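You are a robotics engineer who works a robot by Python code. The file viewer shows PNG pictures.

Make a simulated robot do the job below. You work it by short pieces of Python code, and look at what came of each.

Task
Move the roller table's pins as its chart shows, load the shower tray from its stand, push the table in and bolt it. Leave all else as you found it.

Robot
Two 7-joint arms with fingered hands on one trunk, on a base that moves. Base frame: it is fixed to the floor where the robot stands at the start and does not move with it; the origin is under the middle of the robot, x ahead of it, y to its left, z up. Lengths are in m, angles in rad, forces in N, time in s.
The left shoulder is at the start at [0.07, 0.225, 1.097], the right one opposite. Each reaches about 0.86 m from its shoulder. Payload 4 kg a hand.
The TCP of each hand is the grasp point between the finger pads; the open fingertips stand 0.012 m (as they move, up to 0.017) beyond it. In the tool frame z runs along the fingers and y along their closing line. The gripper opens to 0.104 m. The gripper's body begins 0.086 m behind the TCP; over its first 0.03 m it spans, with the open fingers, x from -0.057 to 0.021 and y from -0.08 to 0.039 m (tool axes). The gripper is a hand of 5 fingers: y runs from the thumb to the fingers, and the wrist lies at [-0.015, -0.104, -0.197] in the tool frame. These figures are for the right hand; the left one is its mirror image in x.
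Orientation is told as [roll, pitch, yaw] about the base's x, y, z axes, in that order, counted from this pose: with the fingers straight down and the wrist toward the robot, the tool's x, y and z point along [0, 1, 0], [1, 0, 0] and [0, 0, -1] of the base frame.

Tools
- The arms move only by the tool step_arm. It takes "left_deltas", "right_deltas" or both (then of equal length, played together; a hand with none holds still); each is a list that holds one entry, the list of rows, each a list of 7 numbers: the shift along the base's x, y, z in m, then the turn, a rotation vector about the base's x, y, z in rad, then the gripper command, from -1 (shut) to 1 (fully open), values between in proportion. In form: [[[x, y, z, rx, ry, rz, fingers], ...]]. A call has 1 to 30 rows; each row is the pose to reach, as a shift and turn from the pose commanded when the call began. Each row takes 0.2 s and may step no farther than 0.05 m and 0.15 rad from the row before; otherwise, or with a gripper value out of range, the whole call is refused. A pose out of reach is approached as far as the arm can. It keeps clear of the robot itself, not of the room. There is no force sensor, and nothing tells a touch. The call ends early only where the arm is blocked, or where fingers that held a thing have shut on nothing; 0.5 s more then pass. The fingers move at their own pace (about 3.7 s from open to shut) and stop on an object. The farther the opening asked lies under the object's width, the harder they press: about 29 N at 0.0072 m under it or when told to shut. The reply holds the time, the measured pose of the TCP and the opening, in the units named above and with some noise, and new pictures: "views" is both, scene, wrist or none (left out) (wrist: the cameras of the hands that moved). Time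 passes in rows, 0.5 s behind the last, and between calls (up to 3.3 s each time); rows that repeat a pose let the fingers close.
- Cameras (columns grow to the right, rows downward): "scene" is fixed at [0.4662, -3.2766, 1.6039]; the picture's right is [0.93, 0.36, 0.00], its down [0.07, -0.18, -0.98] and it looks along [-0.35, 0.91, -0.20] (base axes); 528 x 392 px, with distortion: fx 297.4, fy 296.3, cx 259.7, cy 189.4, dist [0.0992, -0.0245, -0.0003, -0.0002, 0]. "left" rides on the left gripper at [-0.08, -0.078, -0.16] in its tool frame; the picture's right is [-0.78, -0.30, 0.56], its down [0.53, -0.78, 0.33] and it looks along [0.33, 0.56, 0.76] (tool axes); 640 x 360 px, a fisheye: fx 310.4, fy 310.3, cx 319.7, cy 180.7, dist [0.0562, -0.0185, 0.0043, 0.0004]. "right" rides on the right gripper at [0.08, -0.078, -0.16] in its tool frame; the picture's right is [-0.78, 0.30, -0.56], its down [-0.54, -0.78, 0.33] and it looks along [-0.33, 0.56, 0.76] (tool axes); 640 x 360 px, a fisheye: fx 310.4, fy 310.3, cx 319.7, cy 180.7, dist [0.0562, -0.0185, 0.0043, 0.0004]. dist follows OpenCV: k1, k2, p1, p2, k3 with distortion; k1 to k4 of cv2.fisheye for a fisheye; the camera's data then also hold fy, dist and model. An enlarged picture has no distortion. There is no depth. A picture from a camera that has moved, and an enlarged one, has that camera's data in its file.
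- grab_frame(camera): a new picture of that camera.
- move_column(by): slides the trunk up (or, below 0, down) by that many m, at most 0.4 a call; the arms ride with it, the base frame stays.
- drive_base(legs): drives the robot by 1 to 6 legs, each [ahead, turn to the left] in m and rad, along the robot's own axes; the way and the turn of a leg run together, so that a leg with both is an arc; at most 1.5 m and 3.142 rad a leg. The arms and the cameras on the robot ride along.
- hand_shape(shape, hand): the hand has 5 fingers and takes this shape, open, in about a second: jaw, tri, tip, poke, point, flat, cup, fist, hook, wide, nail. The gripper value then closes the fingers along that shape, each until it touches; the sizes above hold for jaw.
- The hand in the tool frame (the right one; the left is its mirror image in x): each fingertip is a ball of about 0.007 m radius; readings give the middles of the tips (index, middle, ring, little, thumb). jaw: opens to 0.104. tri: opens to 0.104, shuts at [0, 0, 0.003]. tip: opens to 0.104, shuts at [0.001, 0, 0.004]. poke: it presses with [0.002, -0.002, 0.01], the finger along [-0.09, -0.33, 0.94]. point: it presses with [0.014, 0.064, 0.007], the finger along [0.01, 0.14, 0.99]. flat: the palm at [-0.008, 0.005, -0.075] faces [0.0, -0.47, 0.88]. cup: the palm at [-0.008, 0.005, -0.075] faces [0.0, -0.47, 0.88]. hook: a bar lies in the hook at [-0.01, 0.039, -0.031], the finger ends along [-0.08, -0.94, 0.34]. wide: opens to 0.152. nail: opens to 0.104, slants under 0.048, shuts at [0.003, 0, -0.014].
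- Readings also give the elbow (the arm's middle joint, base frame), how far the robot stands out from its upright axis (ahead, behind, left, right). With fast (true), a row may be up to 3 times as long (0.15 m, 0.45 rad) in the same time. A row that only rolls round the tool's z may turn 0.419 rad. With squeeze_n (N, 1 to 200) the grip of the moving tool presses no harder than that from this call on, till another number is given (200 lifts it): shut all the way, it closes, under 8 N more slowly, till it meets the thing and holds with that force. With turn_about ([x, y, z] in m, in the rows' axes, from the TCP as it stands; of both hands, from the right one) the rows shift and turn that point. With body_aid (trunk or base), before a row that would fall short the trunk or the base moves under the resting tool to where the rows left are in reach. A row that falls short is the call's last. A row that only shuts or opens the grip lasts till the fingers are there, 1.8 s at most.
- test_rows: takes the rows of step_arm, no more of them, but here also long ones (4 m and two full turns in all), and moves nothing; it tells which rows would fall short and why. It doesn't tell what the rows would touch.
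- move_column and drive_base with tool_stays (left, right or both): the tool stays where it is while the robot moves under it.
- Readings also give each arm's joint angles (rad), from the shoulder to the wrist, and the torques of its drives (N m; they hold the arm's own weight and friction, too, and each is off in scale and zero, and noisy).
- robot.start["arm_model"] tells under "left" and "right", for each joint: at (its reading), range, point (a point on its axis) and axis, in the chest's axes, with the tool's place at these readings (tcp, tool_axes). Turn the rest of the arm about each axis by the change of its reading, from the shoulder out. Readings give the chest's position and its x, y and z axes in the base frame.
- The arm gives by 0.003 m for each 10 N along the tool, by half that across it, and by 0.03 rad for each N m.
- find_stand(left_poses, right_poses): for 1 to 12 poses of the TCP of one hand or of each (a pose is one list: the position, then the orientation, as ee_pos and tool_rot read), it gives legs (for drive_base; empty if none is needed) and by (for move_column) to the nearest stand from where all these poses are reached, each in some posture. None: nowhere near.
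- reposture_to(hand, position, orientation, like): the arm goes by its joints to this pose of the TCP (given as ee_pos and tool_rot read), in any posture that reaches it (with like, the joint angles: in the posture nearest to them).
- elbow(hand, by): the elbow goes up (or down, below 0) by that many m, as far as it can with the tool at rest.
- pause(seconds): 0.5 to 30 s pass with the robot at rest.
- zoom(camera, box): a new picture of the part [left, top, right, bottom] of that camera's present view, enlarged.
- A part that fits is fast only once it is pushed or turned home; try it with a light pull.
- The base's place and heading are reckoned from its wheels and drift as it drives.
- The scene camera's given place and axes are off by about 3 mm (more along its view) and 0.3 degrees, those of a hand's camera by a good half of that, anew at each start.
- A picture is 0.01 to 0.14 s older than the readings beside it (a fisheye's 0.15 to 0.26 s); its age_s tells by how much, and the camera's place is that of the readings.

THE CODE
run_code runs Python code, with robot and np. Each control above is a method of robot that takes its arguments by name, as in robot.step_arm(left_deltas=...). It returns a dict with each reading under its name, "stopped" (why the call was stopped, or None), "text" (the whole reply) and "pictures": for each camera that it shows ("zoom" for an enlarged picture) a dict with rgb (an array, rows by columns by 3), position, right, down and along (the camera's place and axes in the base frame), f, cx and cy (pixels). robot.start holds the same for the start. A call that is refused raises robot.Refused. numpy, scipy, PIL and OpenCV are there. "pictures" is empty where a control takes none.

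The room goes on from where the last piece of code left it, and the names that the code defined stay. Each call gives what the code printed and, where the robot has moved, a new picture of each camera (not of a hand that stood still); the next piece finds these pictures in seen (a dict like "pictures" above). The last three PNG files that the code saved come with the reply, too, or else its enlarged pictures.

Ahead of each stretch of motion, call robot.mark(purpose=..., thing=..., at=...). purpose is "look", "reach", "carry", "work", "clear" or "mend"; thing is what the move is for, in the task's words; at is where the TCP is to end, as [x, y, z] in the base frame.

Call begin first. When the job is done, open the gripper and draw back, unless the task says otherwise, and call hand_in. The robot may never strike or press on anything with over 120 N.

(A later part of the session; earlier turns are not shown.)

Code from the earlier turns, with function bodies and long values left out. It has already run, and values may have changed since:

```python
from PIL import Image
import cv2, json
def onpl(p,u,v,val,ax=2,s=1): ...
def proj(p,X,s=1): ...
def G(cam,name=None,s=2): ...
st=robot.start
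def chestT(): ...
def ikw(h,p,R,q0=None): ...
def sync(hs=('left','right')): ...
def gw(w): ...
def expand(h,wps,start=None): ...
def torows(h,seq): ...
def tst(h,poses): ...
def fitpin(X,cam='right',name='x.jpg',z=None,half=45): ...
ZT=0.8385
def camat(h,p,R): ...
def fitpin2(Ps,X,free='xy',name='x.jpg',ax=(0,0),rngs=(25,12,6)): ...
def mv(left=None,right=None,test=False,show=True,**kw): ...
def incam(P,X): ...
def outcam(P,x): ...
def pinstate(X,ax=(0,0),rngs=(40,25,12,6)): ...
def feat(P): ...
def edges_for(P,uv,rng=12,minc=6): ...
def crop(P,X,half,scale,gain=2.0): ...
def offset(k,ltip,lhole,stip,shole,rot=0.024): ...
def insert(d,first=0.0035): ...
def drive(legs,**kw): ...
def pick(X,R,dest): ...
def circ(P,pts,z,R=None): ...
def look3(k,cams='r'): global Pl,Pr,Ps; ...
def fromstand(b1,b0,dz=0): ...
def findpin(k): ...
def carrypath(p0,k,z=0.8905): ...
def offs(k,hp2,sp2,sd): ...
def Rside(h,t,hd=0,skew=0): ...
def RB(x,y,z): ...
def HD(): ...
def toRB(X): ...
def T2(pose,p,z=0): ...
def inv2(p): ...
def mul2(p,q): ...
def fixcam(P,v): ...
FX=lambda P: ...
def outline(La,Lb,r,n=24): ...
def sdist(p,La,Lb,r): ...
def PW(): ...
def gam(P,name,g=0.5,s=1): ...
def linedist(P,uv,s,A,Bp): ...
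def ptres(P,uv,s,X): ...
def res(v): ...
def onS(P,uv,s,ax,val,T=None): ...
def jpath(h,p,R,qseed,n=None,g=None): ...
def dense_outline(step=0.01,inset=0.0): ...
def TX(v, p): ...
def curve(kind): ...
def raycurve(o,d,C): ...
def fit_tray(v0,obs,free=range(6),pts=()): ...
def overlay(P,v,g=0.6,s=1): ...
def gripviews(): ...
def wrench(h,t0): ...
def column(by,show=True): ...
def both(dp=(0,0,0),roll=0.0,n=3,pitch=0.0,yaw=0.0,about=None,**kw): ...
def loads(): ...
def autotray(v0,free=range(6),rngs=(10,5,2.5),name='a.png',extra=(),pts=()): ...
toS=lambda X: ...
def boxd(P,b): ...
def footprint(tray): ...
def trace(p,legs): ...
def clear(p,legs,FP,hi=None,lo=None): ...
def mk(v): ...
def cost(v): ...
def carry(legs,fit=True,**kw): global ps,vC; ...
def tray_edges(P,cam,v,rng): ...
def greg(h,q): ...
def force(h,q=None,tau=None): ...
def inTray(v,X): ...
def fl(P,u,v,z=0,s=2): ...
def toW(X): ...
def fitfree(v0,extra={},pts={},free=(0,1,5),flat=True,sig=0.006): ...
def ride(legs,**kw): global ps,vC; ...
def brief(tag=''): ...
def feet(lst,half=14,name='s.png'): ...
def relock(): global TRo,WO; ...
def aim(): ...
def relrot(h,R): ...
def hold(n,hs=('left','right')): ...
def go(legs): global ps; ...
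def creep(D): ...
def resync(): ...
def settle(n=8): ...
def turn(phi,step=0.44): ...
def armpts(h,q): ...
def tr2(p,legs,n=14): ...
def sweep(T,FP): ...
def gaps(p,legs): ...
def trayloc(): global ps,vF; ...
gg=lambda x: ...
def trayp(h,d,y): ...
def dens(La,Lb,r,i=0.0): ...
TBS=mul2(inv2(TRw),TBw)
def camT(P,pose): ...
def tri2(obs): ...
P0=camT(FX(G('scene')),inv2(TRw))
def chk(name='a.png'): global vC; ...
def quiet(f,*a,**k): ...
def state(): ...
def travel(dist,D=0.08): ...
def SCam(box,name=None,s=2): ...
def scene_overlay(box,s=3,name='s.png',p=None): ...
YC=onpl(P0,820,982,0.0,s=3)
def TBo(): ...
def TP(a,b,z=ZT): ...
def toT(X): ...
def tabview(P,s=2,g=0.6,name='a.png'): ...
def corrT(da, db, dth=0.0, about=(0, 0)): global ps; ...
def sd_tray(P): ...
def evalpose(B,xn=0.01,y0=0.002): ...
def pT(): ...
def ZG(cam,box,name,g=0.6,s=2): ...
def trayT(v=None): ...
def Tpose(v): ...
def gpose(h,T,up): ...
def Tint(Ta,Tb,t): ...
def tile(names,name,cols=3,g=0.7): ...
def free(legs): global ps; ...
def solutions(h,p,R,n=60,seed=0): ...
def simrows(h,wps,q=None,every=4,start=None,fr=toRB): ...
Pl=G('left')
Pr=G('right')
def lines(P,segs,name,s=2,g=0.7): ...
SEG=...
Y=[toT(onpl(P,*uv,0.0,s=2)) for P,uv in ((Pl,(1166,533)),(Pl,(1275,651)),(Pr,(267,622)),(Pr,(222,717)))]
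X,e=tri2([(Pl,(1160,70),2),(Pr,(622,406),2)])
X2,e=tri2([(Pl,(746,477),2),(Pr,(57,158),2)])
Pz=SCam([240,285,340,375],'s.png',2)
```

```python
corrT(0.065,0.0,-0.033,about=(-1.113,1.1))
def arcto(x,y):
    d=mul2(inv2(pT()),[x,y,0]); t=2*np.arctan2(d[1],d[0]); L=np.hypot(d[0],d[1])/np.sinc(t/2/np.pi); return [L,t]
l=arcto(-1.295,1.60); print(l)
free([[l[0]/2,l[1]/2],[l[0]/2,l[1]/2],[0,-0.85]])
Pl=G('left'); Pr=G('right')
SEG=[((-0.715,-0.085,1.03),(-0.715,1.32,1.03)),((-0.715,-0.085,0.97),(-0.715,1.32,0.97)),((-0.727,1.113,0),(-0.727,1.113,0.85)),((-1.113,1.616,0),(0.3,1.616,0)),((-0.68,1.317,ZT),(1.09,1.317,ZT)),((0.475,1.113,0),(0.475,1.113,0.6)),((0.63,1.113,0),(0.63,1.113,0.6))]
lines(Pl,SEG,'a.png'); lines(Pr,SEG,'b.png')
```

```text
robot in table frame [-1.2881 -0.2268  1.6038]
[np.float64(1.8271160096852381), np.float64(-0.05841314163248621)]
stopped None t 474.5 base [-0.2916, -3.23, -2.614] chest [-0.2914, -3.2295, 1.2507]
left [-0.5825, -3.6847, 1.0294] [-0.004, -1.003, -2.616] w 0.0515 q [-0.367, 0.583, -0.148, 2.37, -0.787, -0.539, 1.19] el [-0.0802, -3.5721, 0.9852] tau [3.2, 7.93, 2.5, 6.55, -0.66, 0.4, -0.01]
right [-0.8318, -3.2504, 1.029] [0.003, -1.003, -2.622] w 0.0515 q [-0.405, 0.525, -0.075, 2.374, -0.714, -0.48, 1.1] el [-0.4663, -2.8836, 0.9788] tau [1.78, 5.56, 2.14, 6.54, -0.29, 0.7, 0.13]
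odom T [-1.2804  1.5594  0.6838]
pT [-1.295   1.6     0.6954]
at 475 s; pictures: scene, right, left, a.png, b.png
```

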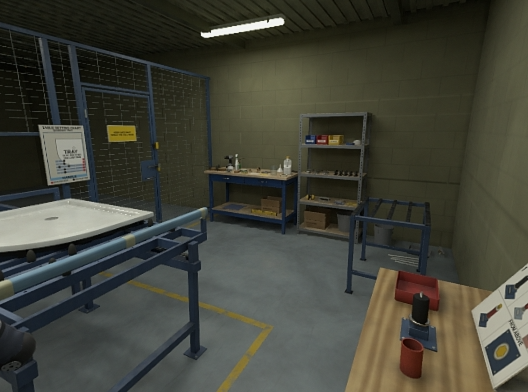

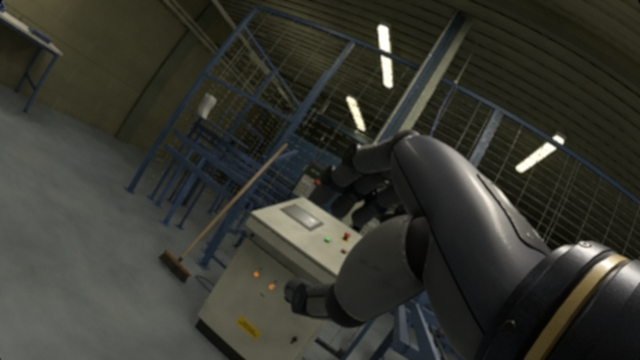

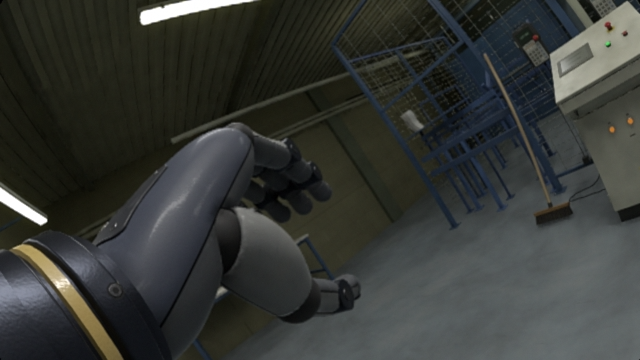

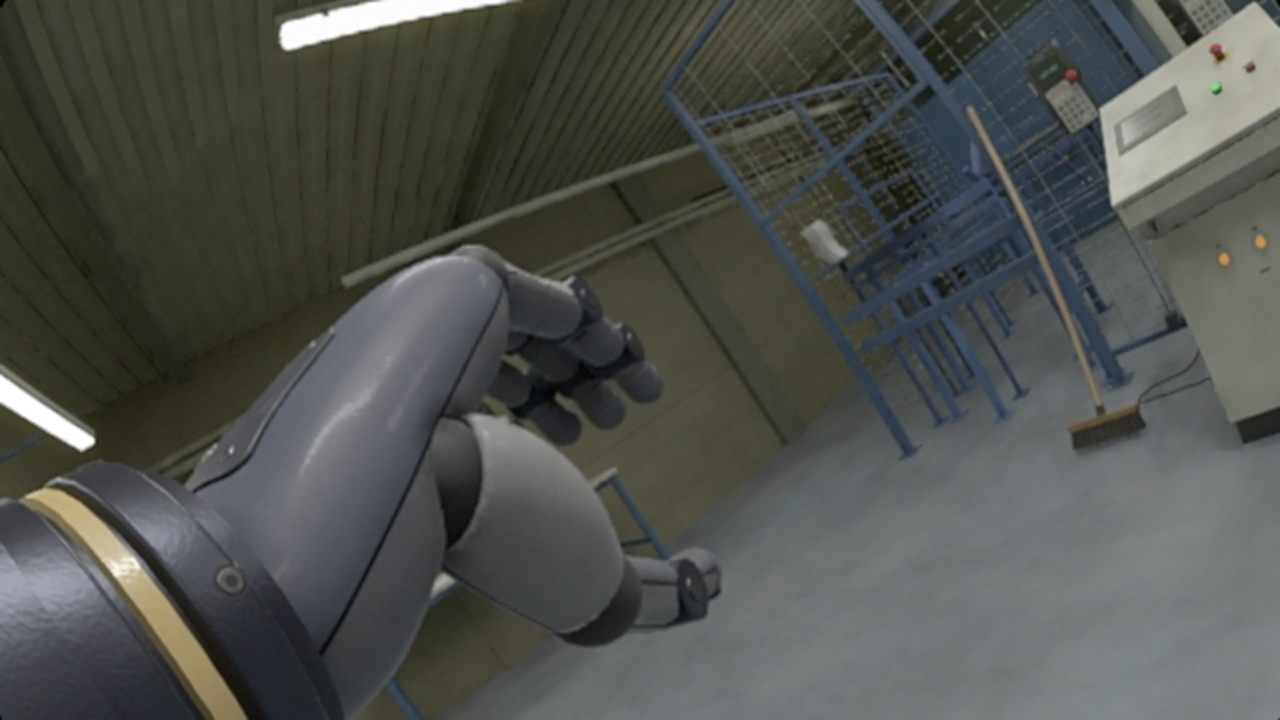

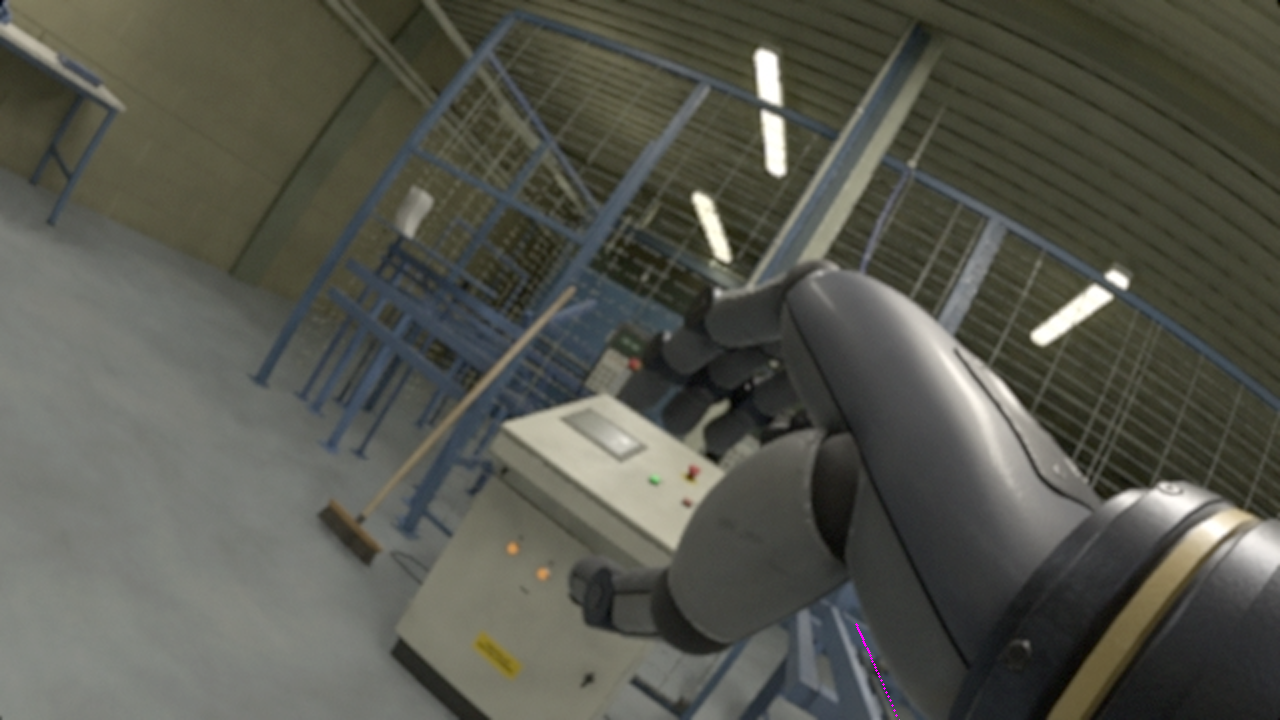

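```python
for n_,a,b in (('plinth',(1243,443),(391,652)),('post1',(909,452),(261,380)),('post2',(1117,380),(409,528))):
    print(n_,toT(onpl(Pl,*a,0.0,s=2)).round(3),toT(onpl(Pr,*b,0.0,s=2)).round(3))
print(toT(onpl(Pr,455,714,0.0,s=2)).round(3),'desk corner',toT(tri2([(Pl,(1113,204),2),(Pr,(503,423),2)])[0]))
Pq=ZG('right',[370,280,470,360],'a.png',g=0.6)
print('elbow',toT(np.array(st['right_elbow'])),proj(camT(P0,inv2(TBS)),toT(np.array(st['right_elbow']))))
PzT=camT(SCam([0,290,130,391],'s.png',2),inv2(TBS)); print(proj(PzT,toT(np.array(st['right_elbow'])),2))
```

```text
plinth [0.624 2.378 0.   ] [0.634 2.395 0.   ]
post1 [1.392 4.281 0.   ] [1.405 4.323 0.   ]
post2 [1.425 3.007 0.   ] [1.445 3.026 0.   ]
[0.633 2.118 0.   ] desk corner [0.394  2.3589 0.8289]
elbow [-1.0649  1.2876  0.9788] [[ -8.7742 361.1747]]
[[ -1.7957 526.7222]]
at 475 s; pictures: a.png, s.png
```

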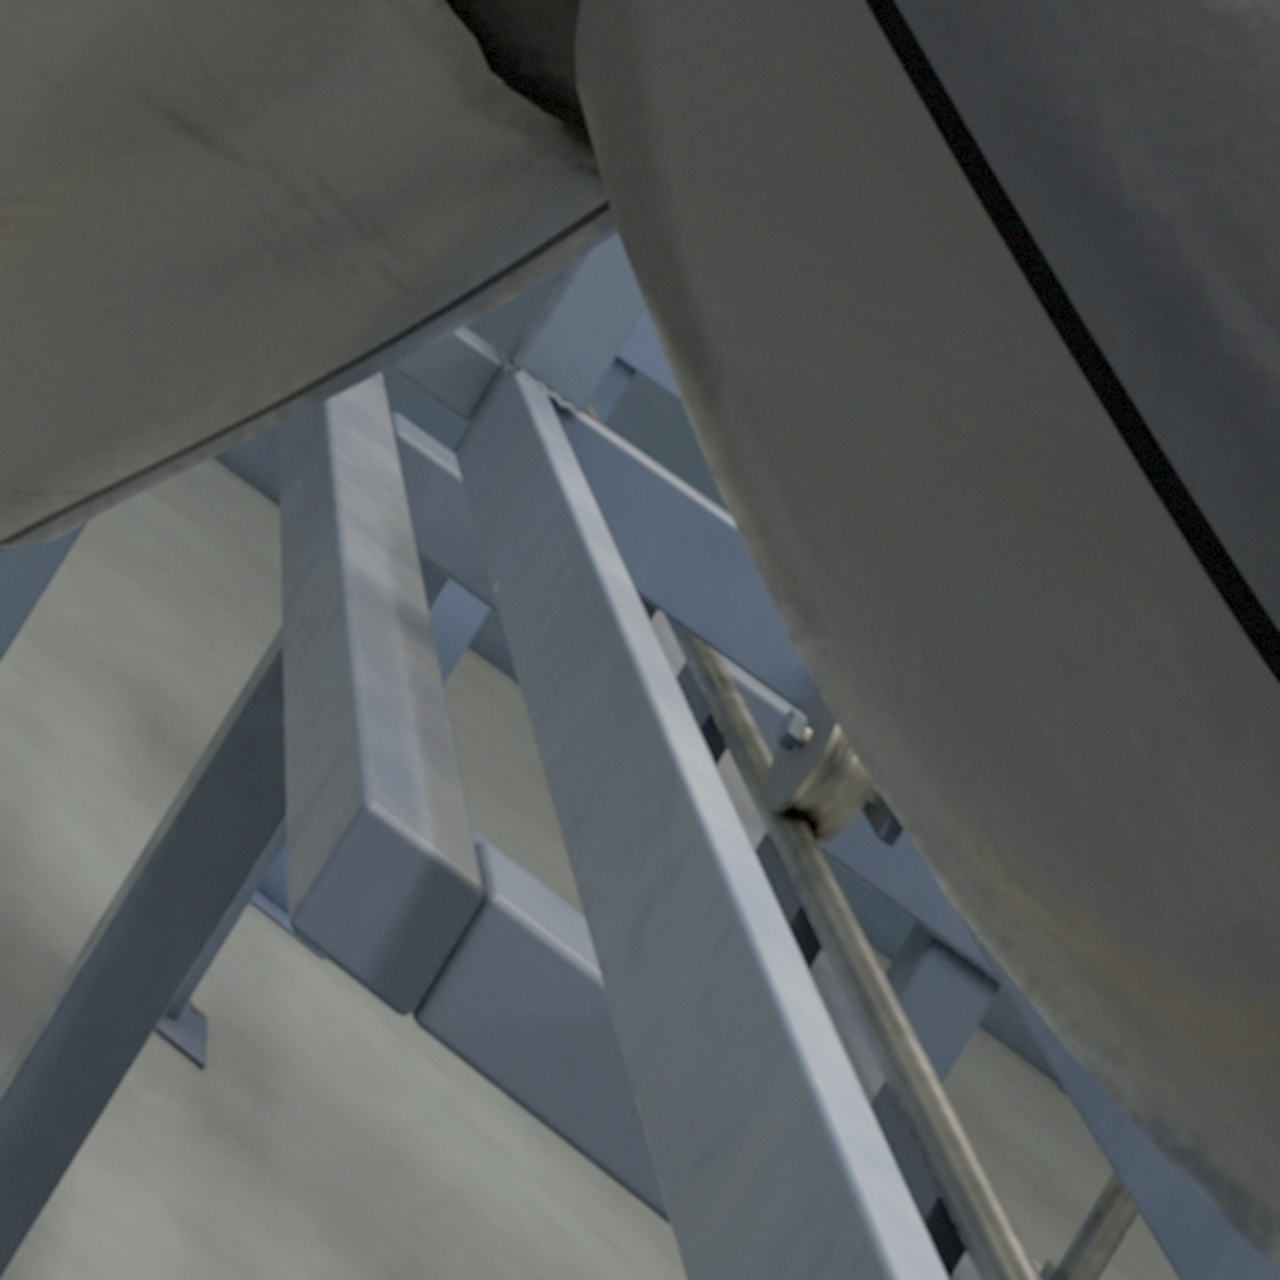

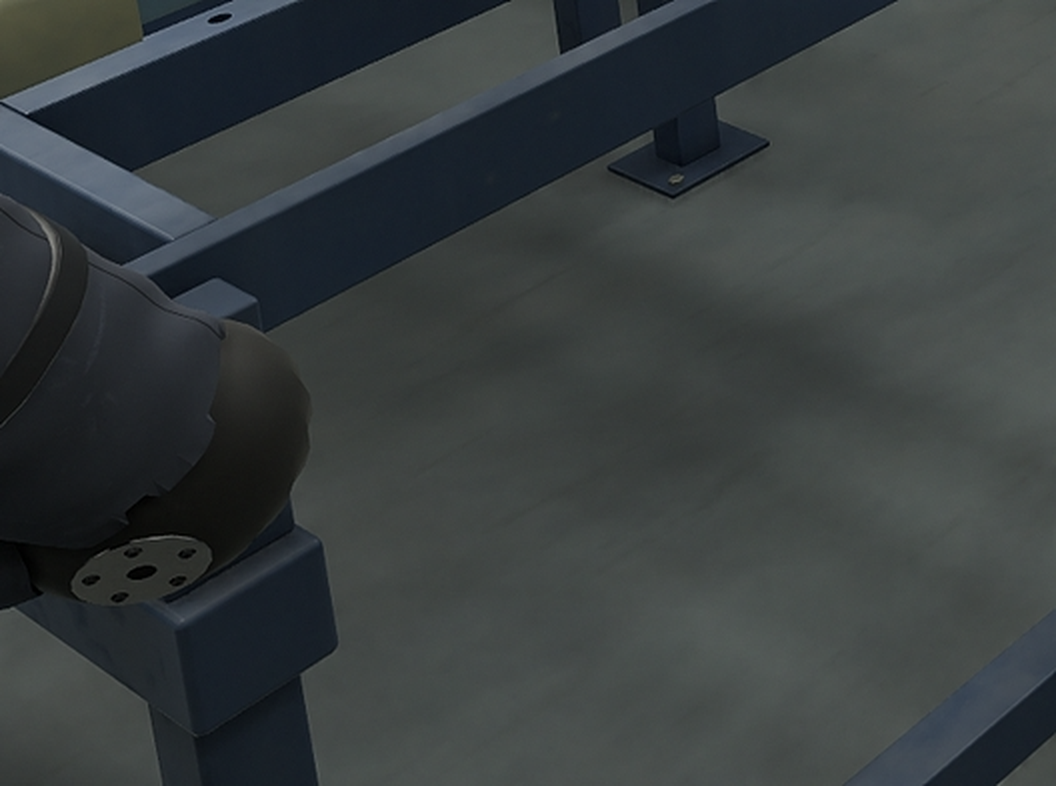

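```python
import inspect
print(pT())
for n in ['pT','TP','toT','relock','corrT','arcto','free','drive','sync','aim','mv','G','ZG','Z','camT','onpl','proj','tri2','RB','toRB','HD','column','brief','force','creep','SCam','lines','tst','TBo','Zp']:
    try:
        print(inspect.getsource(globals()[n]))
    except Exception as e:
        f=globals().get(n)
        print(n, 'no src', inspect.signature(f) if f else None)
```

```text
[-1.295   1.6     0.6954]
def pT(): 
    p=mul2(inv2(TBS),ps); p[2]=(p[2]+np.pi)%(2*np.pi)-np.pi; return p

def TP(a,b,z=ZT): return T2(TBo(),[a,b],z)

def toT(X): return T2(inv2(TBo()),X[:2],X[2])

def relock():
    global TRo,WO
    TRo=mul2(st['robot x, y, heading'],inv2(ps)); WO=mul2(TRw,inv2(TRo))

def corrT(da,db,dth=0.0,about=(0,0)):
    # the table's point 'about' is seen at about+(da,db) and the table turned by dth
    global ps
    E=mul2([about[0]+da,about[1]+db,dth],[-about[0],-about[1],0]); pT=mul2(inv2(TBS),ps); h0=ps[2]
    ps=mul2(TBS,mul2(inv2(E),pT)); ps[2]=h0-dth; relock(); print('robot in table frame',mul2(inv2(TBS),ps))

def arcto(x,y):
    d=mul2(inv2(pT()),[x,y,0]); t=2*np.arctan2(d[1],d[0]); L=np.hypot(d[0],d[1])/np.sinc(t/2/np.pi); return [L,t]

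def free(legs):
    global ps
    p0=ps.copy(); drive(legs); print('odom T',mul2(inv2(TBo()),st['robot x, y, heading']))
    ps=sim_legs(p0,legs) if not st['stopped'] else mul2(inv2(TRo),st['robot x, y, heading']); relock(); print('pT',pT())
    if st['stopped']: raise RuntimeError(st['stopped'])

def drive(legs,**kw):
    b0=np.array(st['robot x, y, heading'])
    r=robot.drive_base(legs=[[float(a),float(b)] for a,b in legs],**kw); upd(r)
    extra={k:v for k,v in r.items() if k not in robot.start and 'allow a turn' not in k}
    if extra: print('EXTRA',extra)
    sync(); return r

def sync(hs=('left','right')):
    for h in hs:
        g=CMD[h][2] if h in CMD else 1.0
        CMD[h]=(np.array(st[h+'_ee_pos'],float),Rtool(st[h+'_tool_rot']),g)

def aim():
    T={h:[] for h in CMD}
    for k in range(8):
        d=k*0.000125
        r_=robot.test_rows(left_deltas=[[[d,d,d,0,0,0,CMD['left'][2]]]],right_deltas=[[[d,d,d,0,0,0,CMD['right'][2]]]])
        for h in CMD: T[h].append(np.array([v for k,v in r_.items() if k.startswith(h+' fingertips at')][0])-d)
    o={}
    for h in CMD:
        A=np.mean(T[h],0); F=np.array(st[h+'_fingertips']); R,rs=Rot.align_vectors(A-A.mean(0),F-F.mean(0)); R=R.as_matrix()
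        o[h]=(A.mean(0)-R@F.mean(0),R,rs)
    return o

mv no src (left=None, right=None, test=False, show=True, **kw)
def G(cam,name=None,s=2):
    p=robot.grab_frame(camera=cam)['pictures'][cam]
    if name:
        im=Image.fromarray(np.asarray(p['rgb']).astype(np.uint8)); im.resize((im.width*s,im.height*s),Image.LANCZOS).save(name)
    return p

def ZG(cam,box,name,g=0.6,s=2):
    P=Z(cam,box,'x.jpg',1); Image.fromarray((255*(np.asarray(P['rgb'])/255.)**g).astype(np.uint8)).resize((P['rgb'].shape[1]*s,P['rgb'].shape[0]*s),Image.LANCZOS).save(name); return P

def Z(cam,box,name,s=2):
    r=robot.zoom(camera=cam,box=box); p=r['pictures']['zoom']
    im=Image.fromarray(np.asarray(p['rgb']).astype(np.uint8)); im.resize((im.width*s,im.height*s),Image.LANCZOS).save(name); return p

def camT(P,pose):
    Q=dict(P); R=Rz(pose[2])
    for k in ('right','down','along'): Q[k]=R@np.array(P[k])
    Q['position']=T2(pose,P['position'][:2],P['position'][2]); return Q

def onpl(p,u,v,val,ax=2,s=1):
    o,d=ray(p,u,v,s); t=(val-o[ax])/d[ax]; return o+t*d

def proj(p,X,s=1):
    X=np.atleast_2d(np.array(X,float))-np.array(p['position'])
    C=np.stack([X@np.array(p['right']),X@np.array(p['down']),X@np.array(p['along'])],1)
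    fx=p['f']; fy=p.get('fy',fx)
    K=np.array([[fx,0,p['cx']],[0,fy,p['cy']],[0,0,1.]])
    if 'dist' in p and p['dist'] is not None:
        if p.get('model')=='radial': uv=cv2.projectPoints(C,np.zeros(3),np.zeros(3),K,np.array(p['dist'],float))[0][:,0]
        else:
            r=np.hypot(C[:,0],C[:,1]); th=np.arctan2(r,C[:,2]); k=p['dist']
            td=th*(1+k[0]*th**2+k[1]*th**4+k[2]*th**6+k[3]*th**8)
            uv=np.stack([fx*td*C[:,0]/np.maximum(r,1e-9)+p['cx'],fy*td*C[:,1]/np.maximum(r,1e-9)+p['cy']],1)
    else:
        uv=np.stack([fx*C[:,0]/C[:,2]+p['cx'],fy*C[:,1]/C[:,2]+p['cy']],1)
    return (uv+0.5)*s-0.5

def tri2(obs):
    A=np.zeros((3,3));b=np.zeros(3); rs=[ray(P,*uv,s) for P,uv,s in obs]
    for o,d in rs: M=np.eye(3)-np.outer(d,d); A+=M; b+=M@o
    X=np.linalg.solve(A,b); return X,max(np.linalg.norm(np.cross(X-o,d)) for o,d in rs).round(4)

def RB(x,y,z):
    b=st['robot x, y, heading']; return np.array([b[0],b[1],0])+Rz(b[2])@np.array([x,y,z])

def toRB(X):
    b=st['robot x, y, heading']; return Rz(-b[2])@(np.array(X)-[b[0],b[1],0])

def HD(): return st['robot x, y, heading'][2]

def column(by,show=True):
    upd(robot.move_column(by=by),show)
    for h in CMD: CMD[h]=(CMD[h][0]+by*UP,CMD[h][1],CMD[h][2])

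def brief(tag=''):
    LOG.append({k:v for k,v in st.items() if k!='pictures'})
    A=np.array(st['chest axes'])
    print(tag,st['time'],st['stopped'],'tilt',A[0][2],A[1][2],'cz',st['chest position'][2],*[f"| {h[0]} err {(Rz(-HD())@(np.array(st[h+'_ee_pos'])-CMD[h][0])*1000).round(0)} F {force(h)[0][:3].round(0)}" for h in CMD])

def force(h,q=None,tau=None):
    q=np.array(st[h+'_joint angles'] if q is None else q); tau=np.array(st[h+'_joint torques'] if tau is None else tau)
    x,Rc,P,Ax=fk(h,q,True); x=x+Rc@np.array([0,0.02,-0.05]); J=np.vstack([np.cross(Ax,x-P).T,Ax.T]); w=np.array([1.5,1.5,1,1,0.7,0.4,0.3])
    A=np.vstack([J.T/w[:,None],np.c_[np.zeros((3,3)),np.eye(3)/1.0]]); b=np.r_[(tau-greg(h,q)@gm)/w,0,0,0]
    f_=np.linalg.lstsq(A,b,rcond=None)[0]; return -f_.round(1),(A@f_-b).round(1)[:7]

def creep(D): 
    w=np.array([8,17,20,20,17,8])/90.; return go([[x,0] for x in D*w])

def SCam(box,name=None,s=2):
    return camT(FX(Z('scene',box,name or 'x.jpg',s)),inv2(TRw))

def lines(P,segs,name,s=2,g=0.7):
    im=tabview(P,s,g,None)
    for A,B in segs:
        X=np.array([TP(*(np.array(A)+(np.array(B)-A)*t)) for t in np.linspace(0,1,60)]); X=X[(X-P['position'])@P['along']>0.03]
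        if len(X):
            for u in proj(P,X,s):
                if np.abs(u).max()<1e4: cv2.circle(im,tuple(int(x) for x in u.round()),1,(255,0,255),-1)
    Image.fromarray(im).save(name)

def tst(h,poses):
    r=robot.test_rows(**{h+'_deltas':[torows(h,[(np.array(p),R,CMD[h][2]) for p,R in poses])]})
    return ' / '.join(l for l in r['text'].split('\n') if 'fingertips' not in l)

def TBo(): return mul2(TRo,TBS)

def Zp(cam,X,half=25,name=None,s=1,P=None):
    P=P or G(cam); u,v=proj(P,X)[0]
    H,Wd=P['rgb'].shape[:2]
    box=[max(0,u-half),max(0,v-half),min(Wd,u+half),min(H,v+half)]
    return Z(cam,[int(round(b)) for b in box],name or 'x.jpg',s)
at 475 s; pictures: none, as the robot has not moved
```

```python
Pr=G('right','r.png'); Pl=G('left','l.png'); Ps=G('scene','s.png')
print(st['text'])
print(SEG)
```

```text
time: 474.5
left_ee_pos: [-0.5825, -3.6847, 1.0294]
left_tool_rot: [-0.004, -1.003, -2.616]
left_gripper_width: 0.0515
left_shape: jaw
left_fingertips: [[-0.0058, 0.033, 0.0034], [0.0113, 0.0333, 0.0035], [0.028, 0.0342, 0.0003], [0.0429, 0.0361, -0.0122], [0.0001, -0.0345, 0.0028]]
left_joint angles: [-0.367, 0.583, -0.148, 2.37, -0.787, -0.539, 1.19]
left_joint torques: [3.2, 7.93, 2.5, 6.55, -0.66, 0.4, -0.01]
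left_elbow: [-0.0802, -3.5721, 0.9852]
right_ee_pos: [-0.8318, -3.2504, 1.029]
right_tool_rot: [0.003, -1.003, -2.622]
right_gripper_width: 0.0515
right_shape: jaw
right_fingertips: [[0.0053, 0.0322, 0.0045], [-0.0111, 0.0328, 0.0036], [-0.0271, 0.0344, 0.0007], [-0.043, 0.0367, -0.0118], [0.0008, -0.0338, 0.003]]
right_joint angles: [-0.405, 0.525, -0.075, 2.374, -0.714, -0.48, 1.1]
right_joint torques: [1.78, 5.56, 2.14, 6.54, -0.29, 0.7, 0.13]
right_elbow: [-0.4663, -2.8836, 0.9788]
trunk travel left (down, up): [-0.746, 0.194]
robot x, y, heading: [-0.2916, -3.23, -2.614]
stands out: [0.511, 0.27, 0.479, 0.462]
chest position: [-0.2914, -3.2295, 1.2507]
chest axes: [[-0.8636, -0.5041, 0.0], [0.5041, -0.8636, -0.0003], [0.0001, -0.0002, 1.0]]
[((-0.715, -0.085, 1.03), (-0.715, 1.32, 1.03)), ((-0.715, -0.085, 0.97), (-0.715, 1.32, 0.97)), ((-0.727, 1.113, 0), (-0.727, 1.113, 0.85)), ((-1.113, 1.616, 0), (0.3, 1.616, 0)), ((-0.68, 1.317, 0.8385), (1.09, 1.317, 0.8385)), ((0.475, 1.113, 0), (0.475, 1.113, 0.6)), ((0.63, 1.113, 0), (0.63, 1.113, 0.6))]
at 475 s; pictures: r.png, l.png, s.png
```

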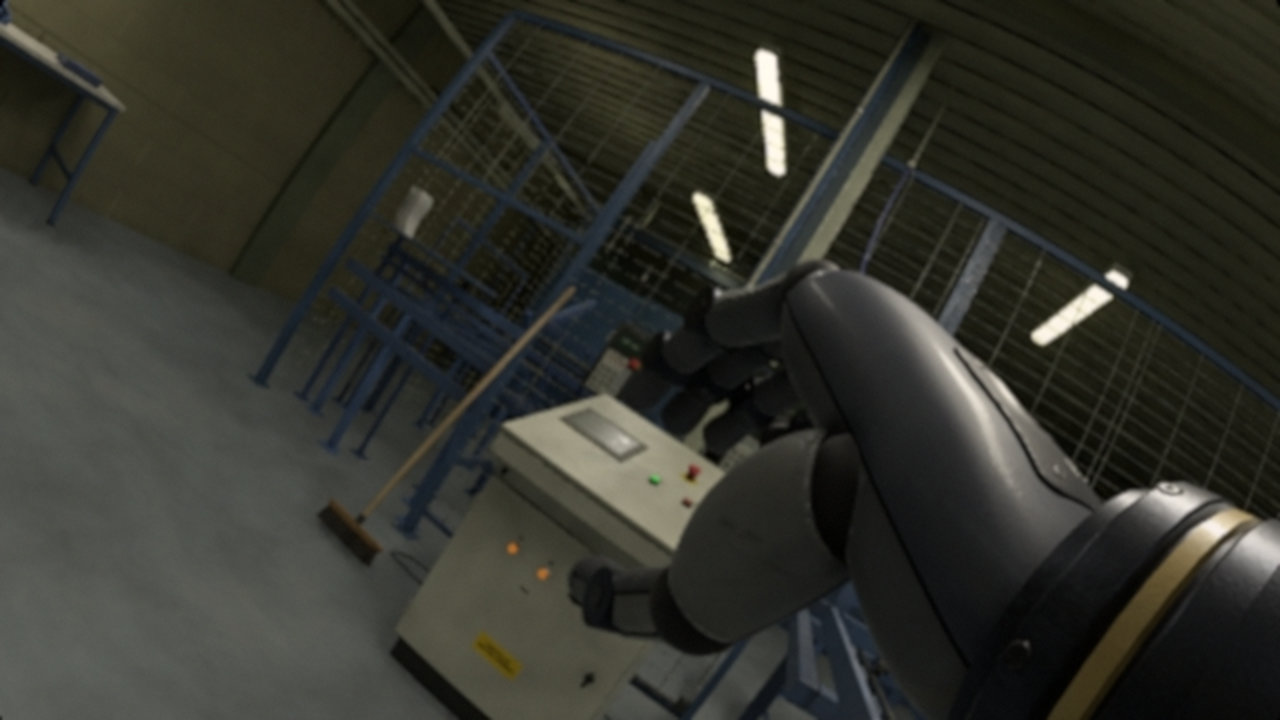

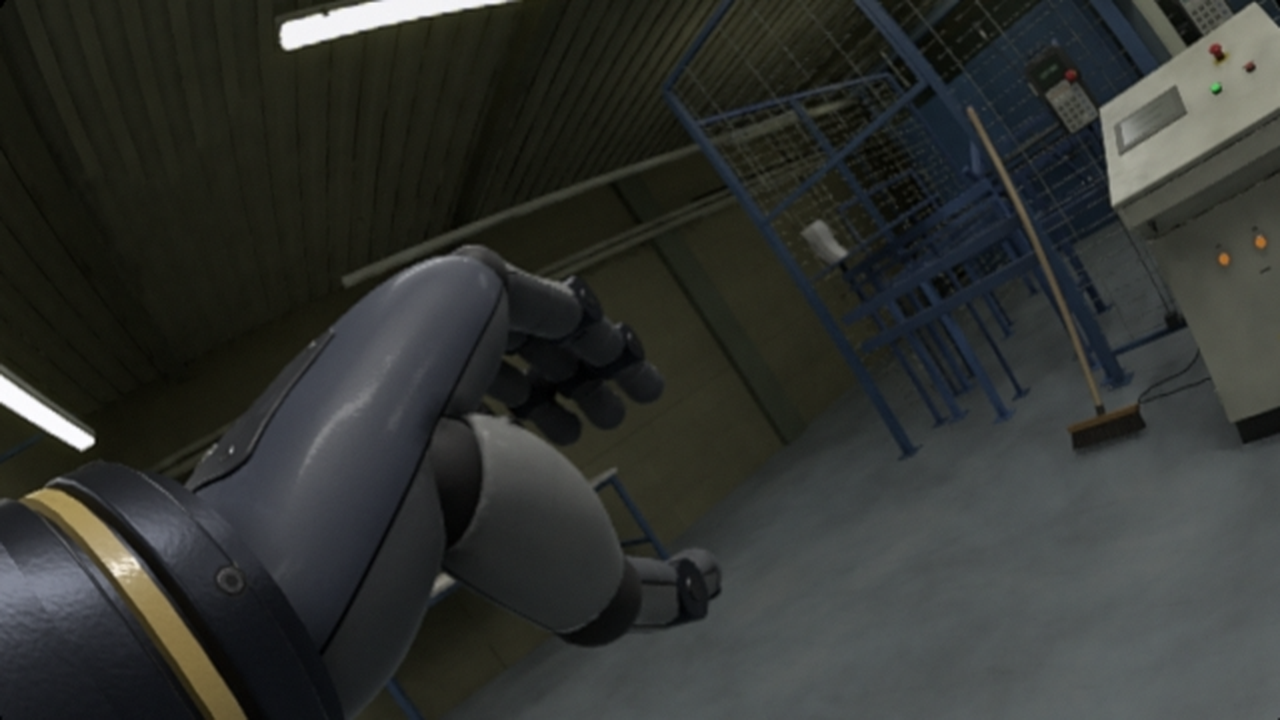

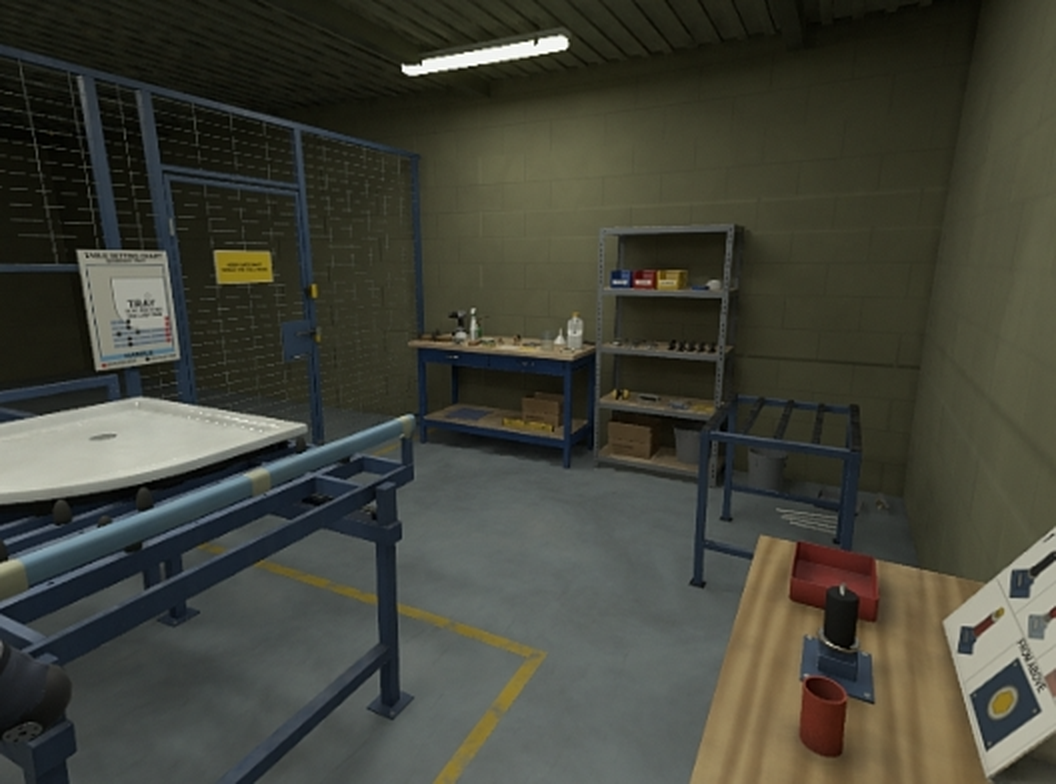

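```python
A=toT(onpl(Pq,518,373,ZT,s=2)); B=toT(onpl(Pq,890,1275,ZT,s=2)); print(A,B)
print('cam T',toT(Pq['position']),'hand T',toT(np.array(st['right_ee_pos'])),'elbow',toT(np.array(st['right_elbow'])))
Pq2=ZG('right',[310,260,490,360],'q.png',0.55,2); print(Pq2['rgb'].shape)
lines(Pq2,SEG,'q2.png',2,0.55)
```

```text
[1.1297 1.4036 0.8385] [-0.0618  1.3827  0.8385]
cam T [-0.952   1.6576  1.051 ] hand T [-0.7658  1.7103  1.029 ] elbow [-1.0649  1.2876  0.9788]
(640, 640, 3)
at 475 s; pictures: q.png, q2.png
```

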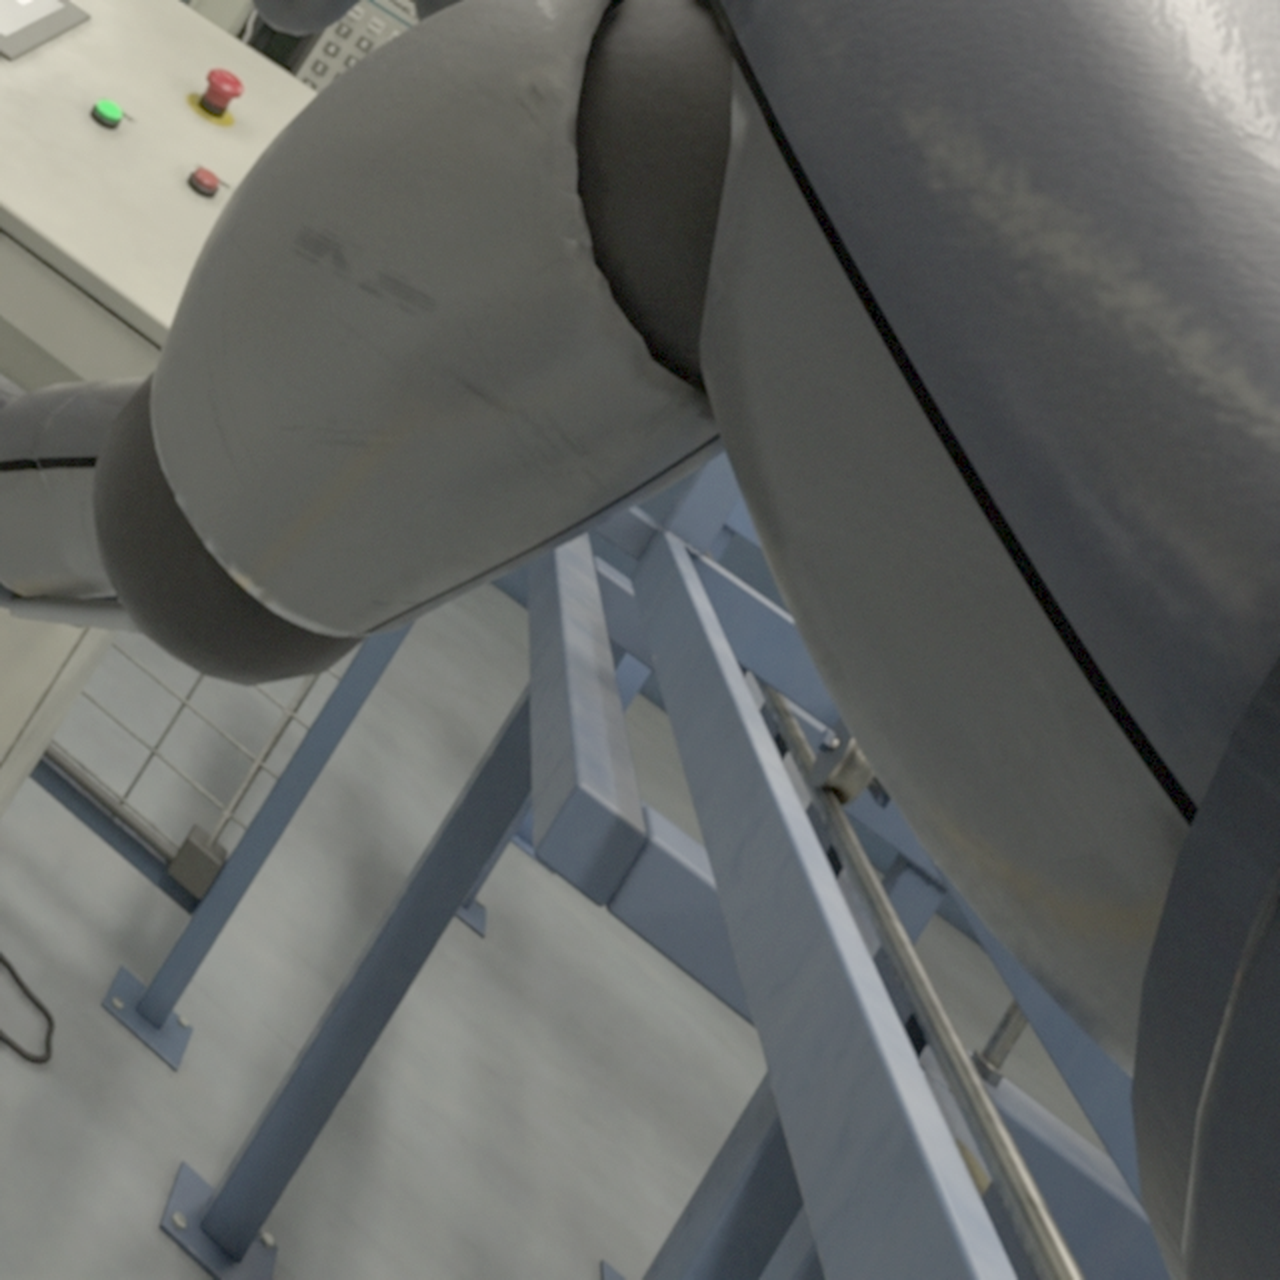

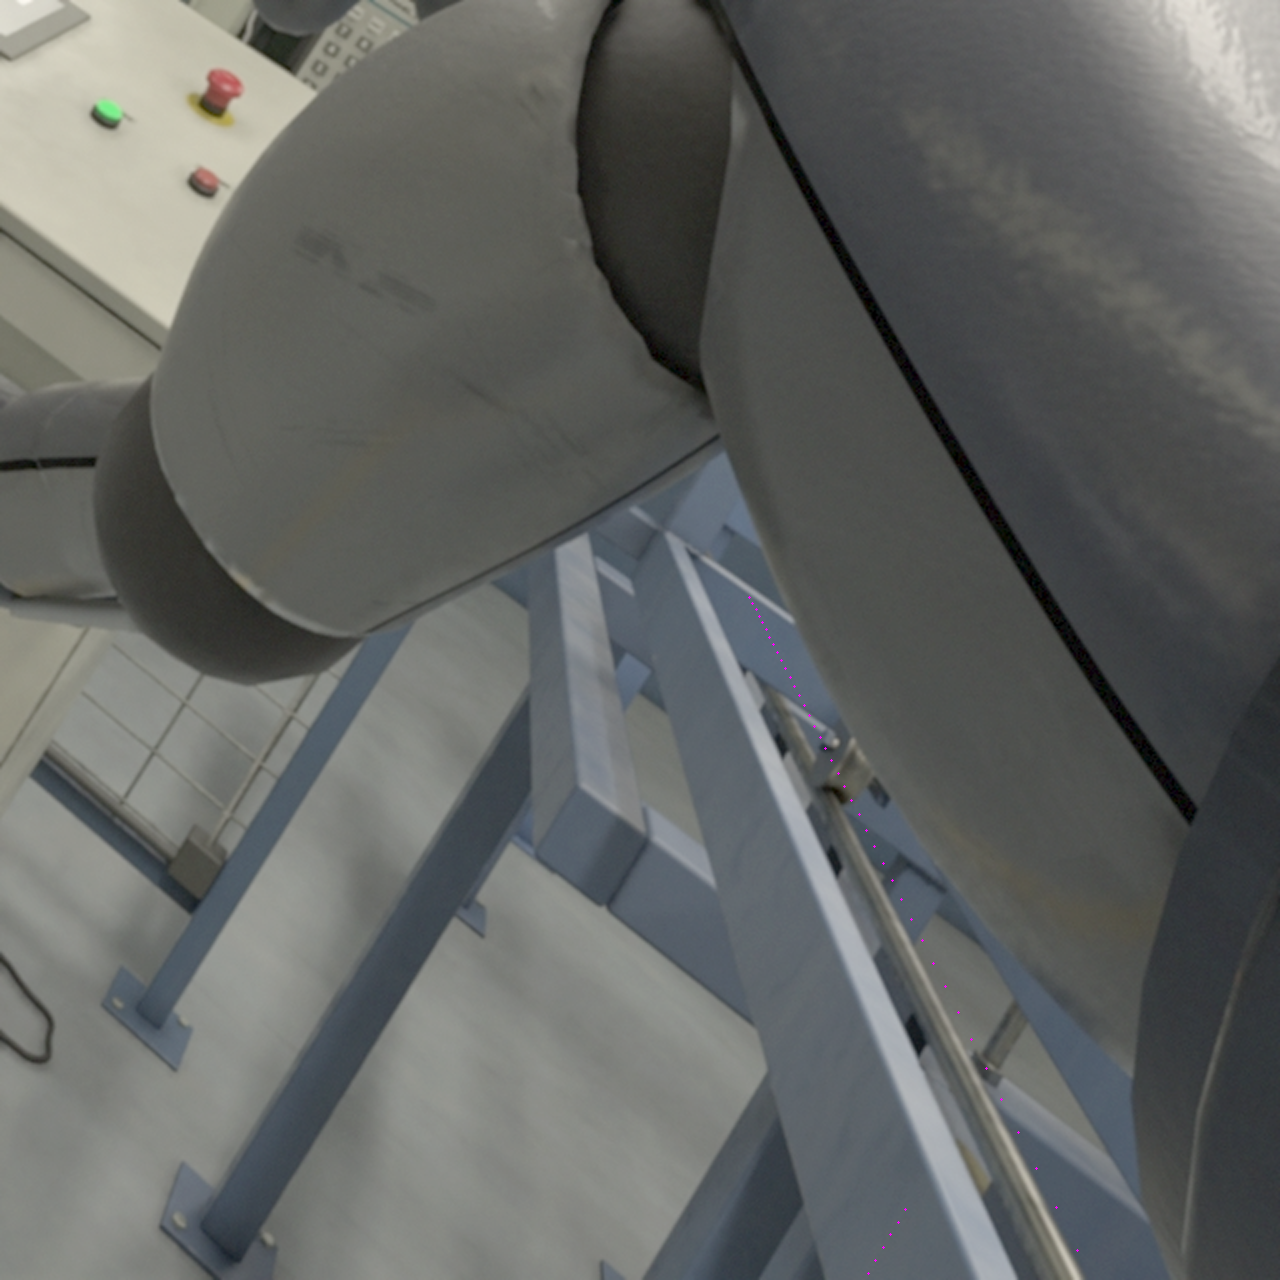

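```python
corrT(0.02,0.067,0.0175,about=(0,1.317))
robot.mark(purpose='reach',thing='table handle',at=[float(x) for x in TP(-0.67,1.22,1.0)])
free([[0,-pT()[2]]])
Pr=G('right'); lines(Pr,SEG,'r.png',2,0.6)
Pl=G('left'); lines(Pl,SEG,'l.png',2,0.6)
```

```text
robot in table frame [-1.311   1.556   0.6779]
stopped None t 476.9 base [-0.2917, -3.2294, 3.003] chest [-0.2914, -3.2295, 1.2507]
left [-0.8013, -3.4057, 1.0297] [-0.005, -1.002, 2.996] w 0.0515 q [-0.368, 0.581, -0.148, 2.368, -0.787, -0.538, 1.19] el [-0.3387, -3.6292, 0.9822] tau [3.58, 8.16, 2.81, 6.01, -0.71, 0.43, -0.03]
right [-0.7266, -2.9102, 1.0295] [0.004, -1.001, 2.989] w 0.0515 q [-0.405, 0.524, -0.073, 2.375, -0.714, -0.478, 1.1] el [-0.2136, -2.848, 0.9779] tau [1.97, 5.68, 2.1, 6.25, -0.31, 0.69, 0.13]
odom T [-1.3108  1.5554  0.0117]
pT [-1.311  1.556  0.   ]
at 477 s; pictures: scene, right, left, r.png, l.png
```

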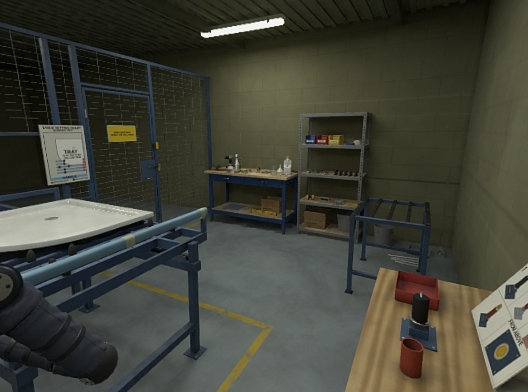

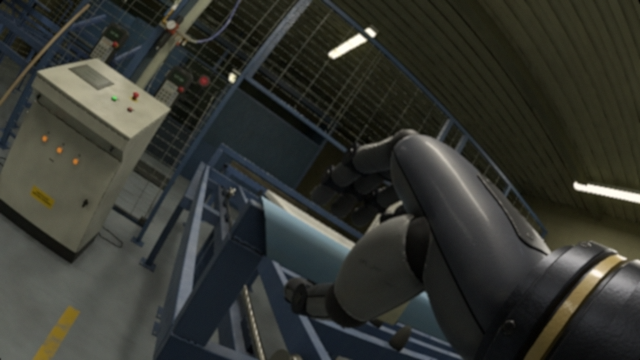

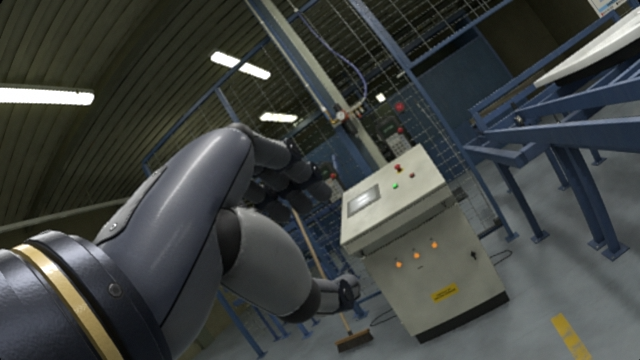

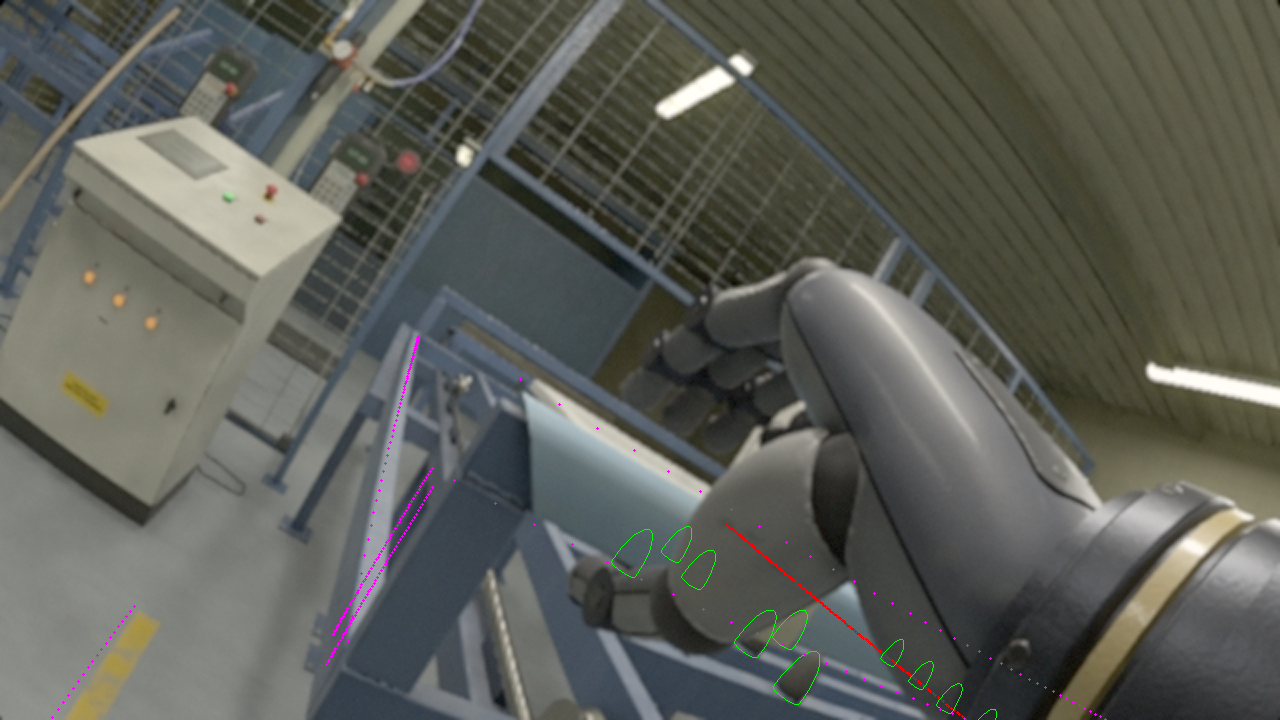

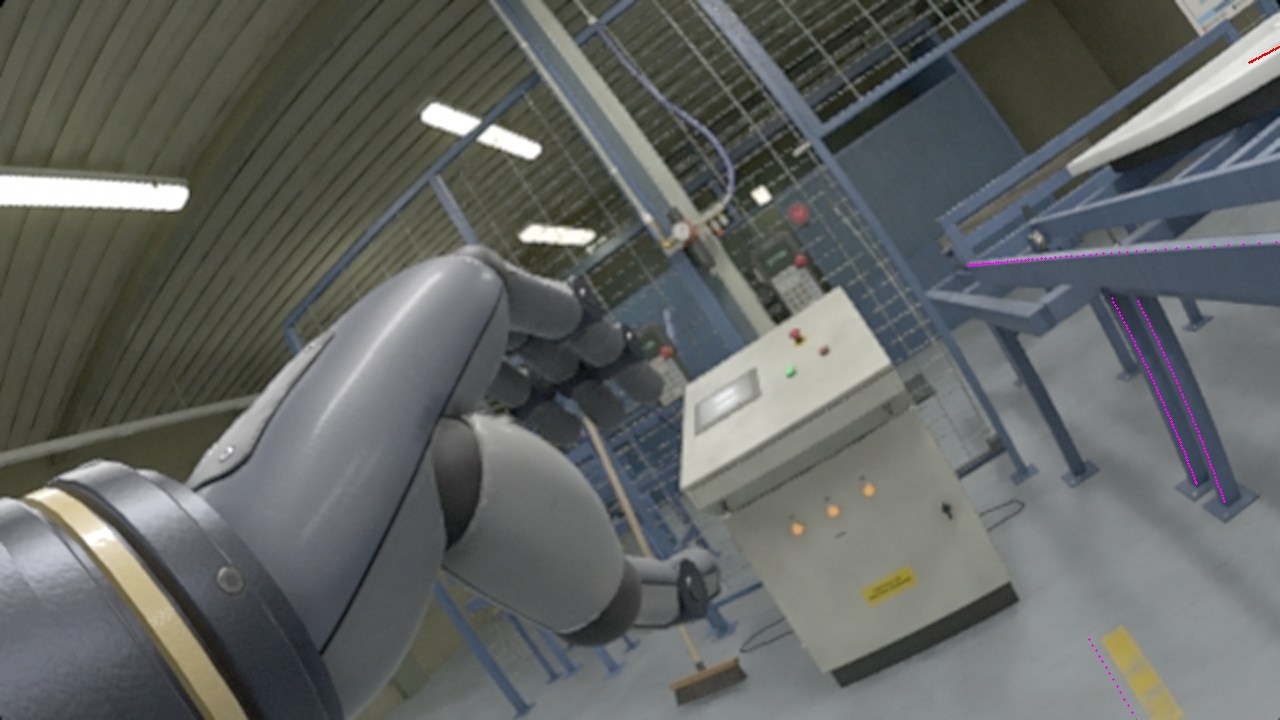

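```python
Ph=ZG('right',[200,150,380,330],'h.png',0.55,2)
Pl2=ZG('left',[450,80,640,270],'l2.png',0.55,2)
Psz=ZG('scene',[0,150,230,380],'s2.png',0.7,2)
```

```text
at 477 s; pictures: h.png, l2.png, s2.png
```

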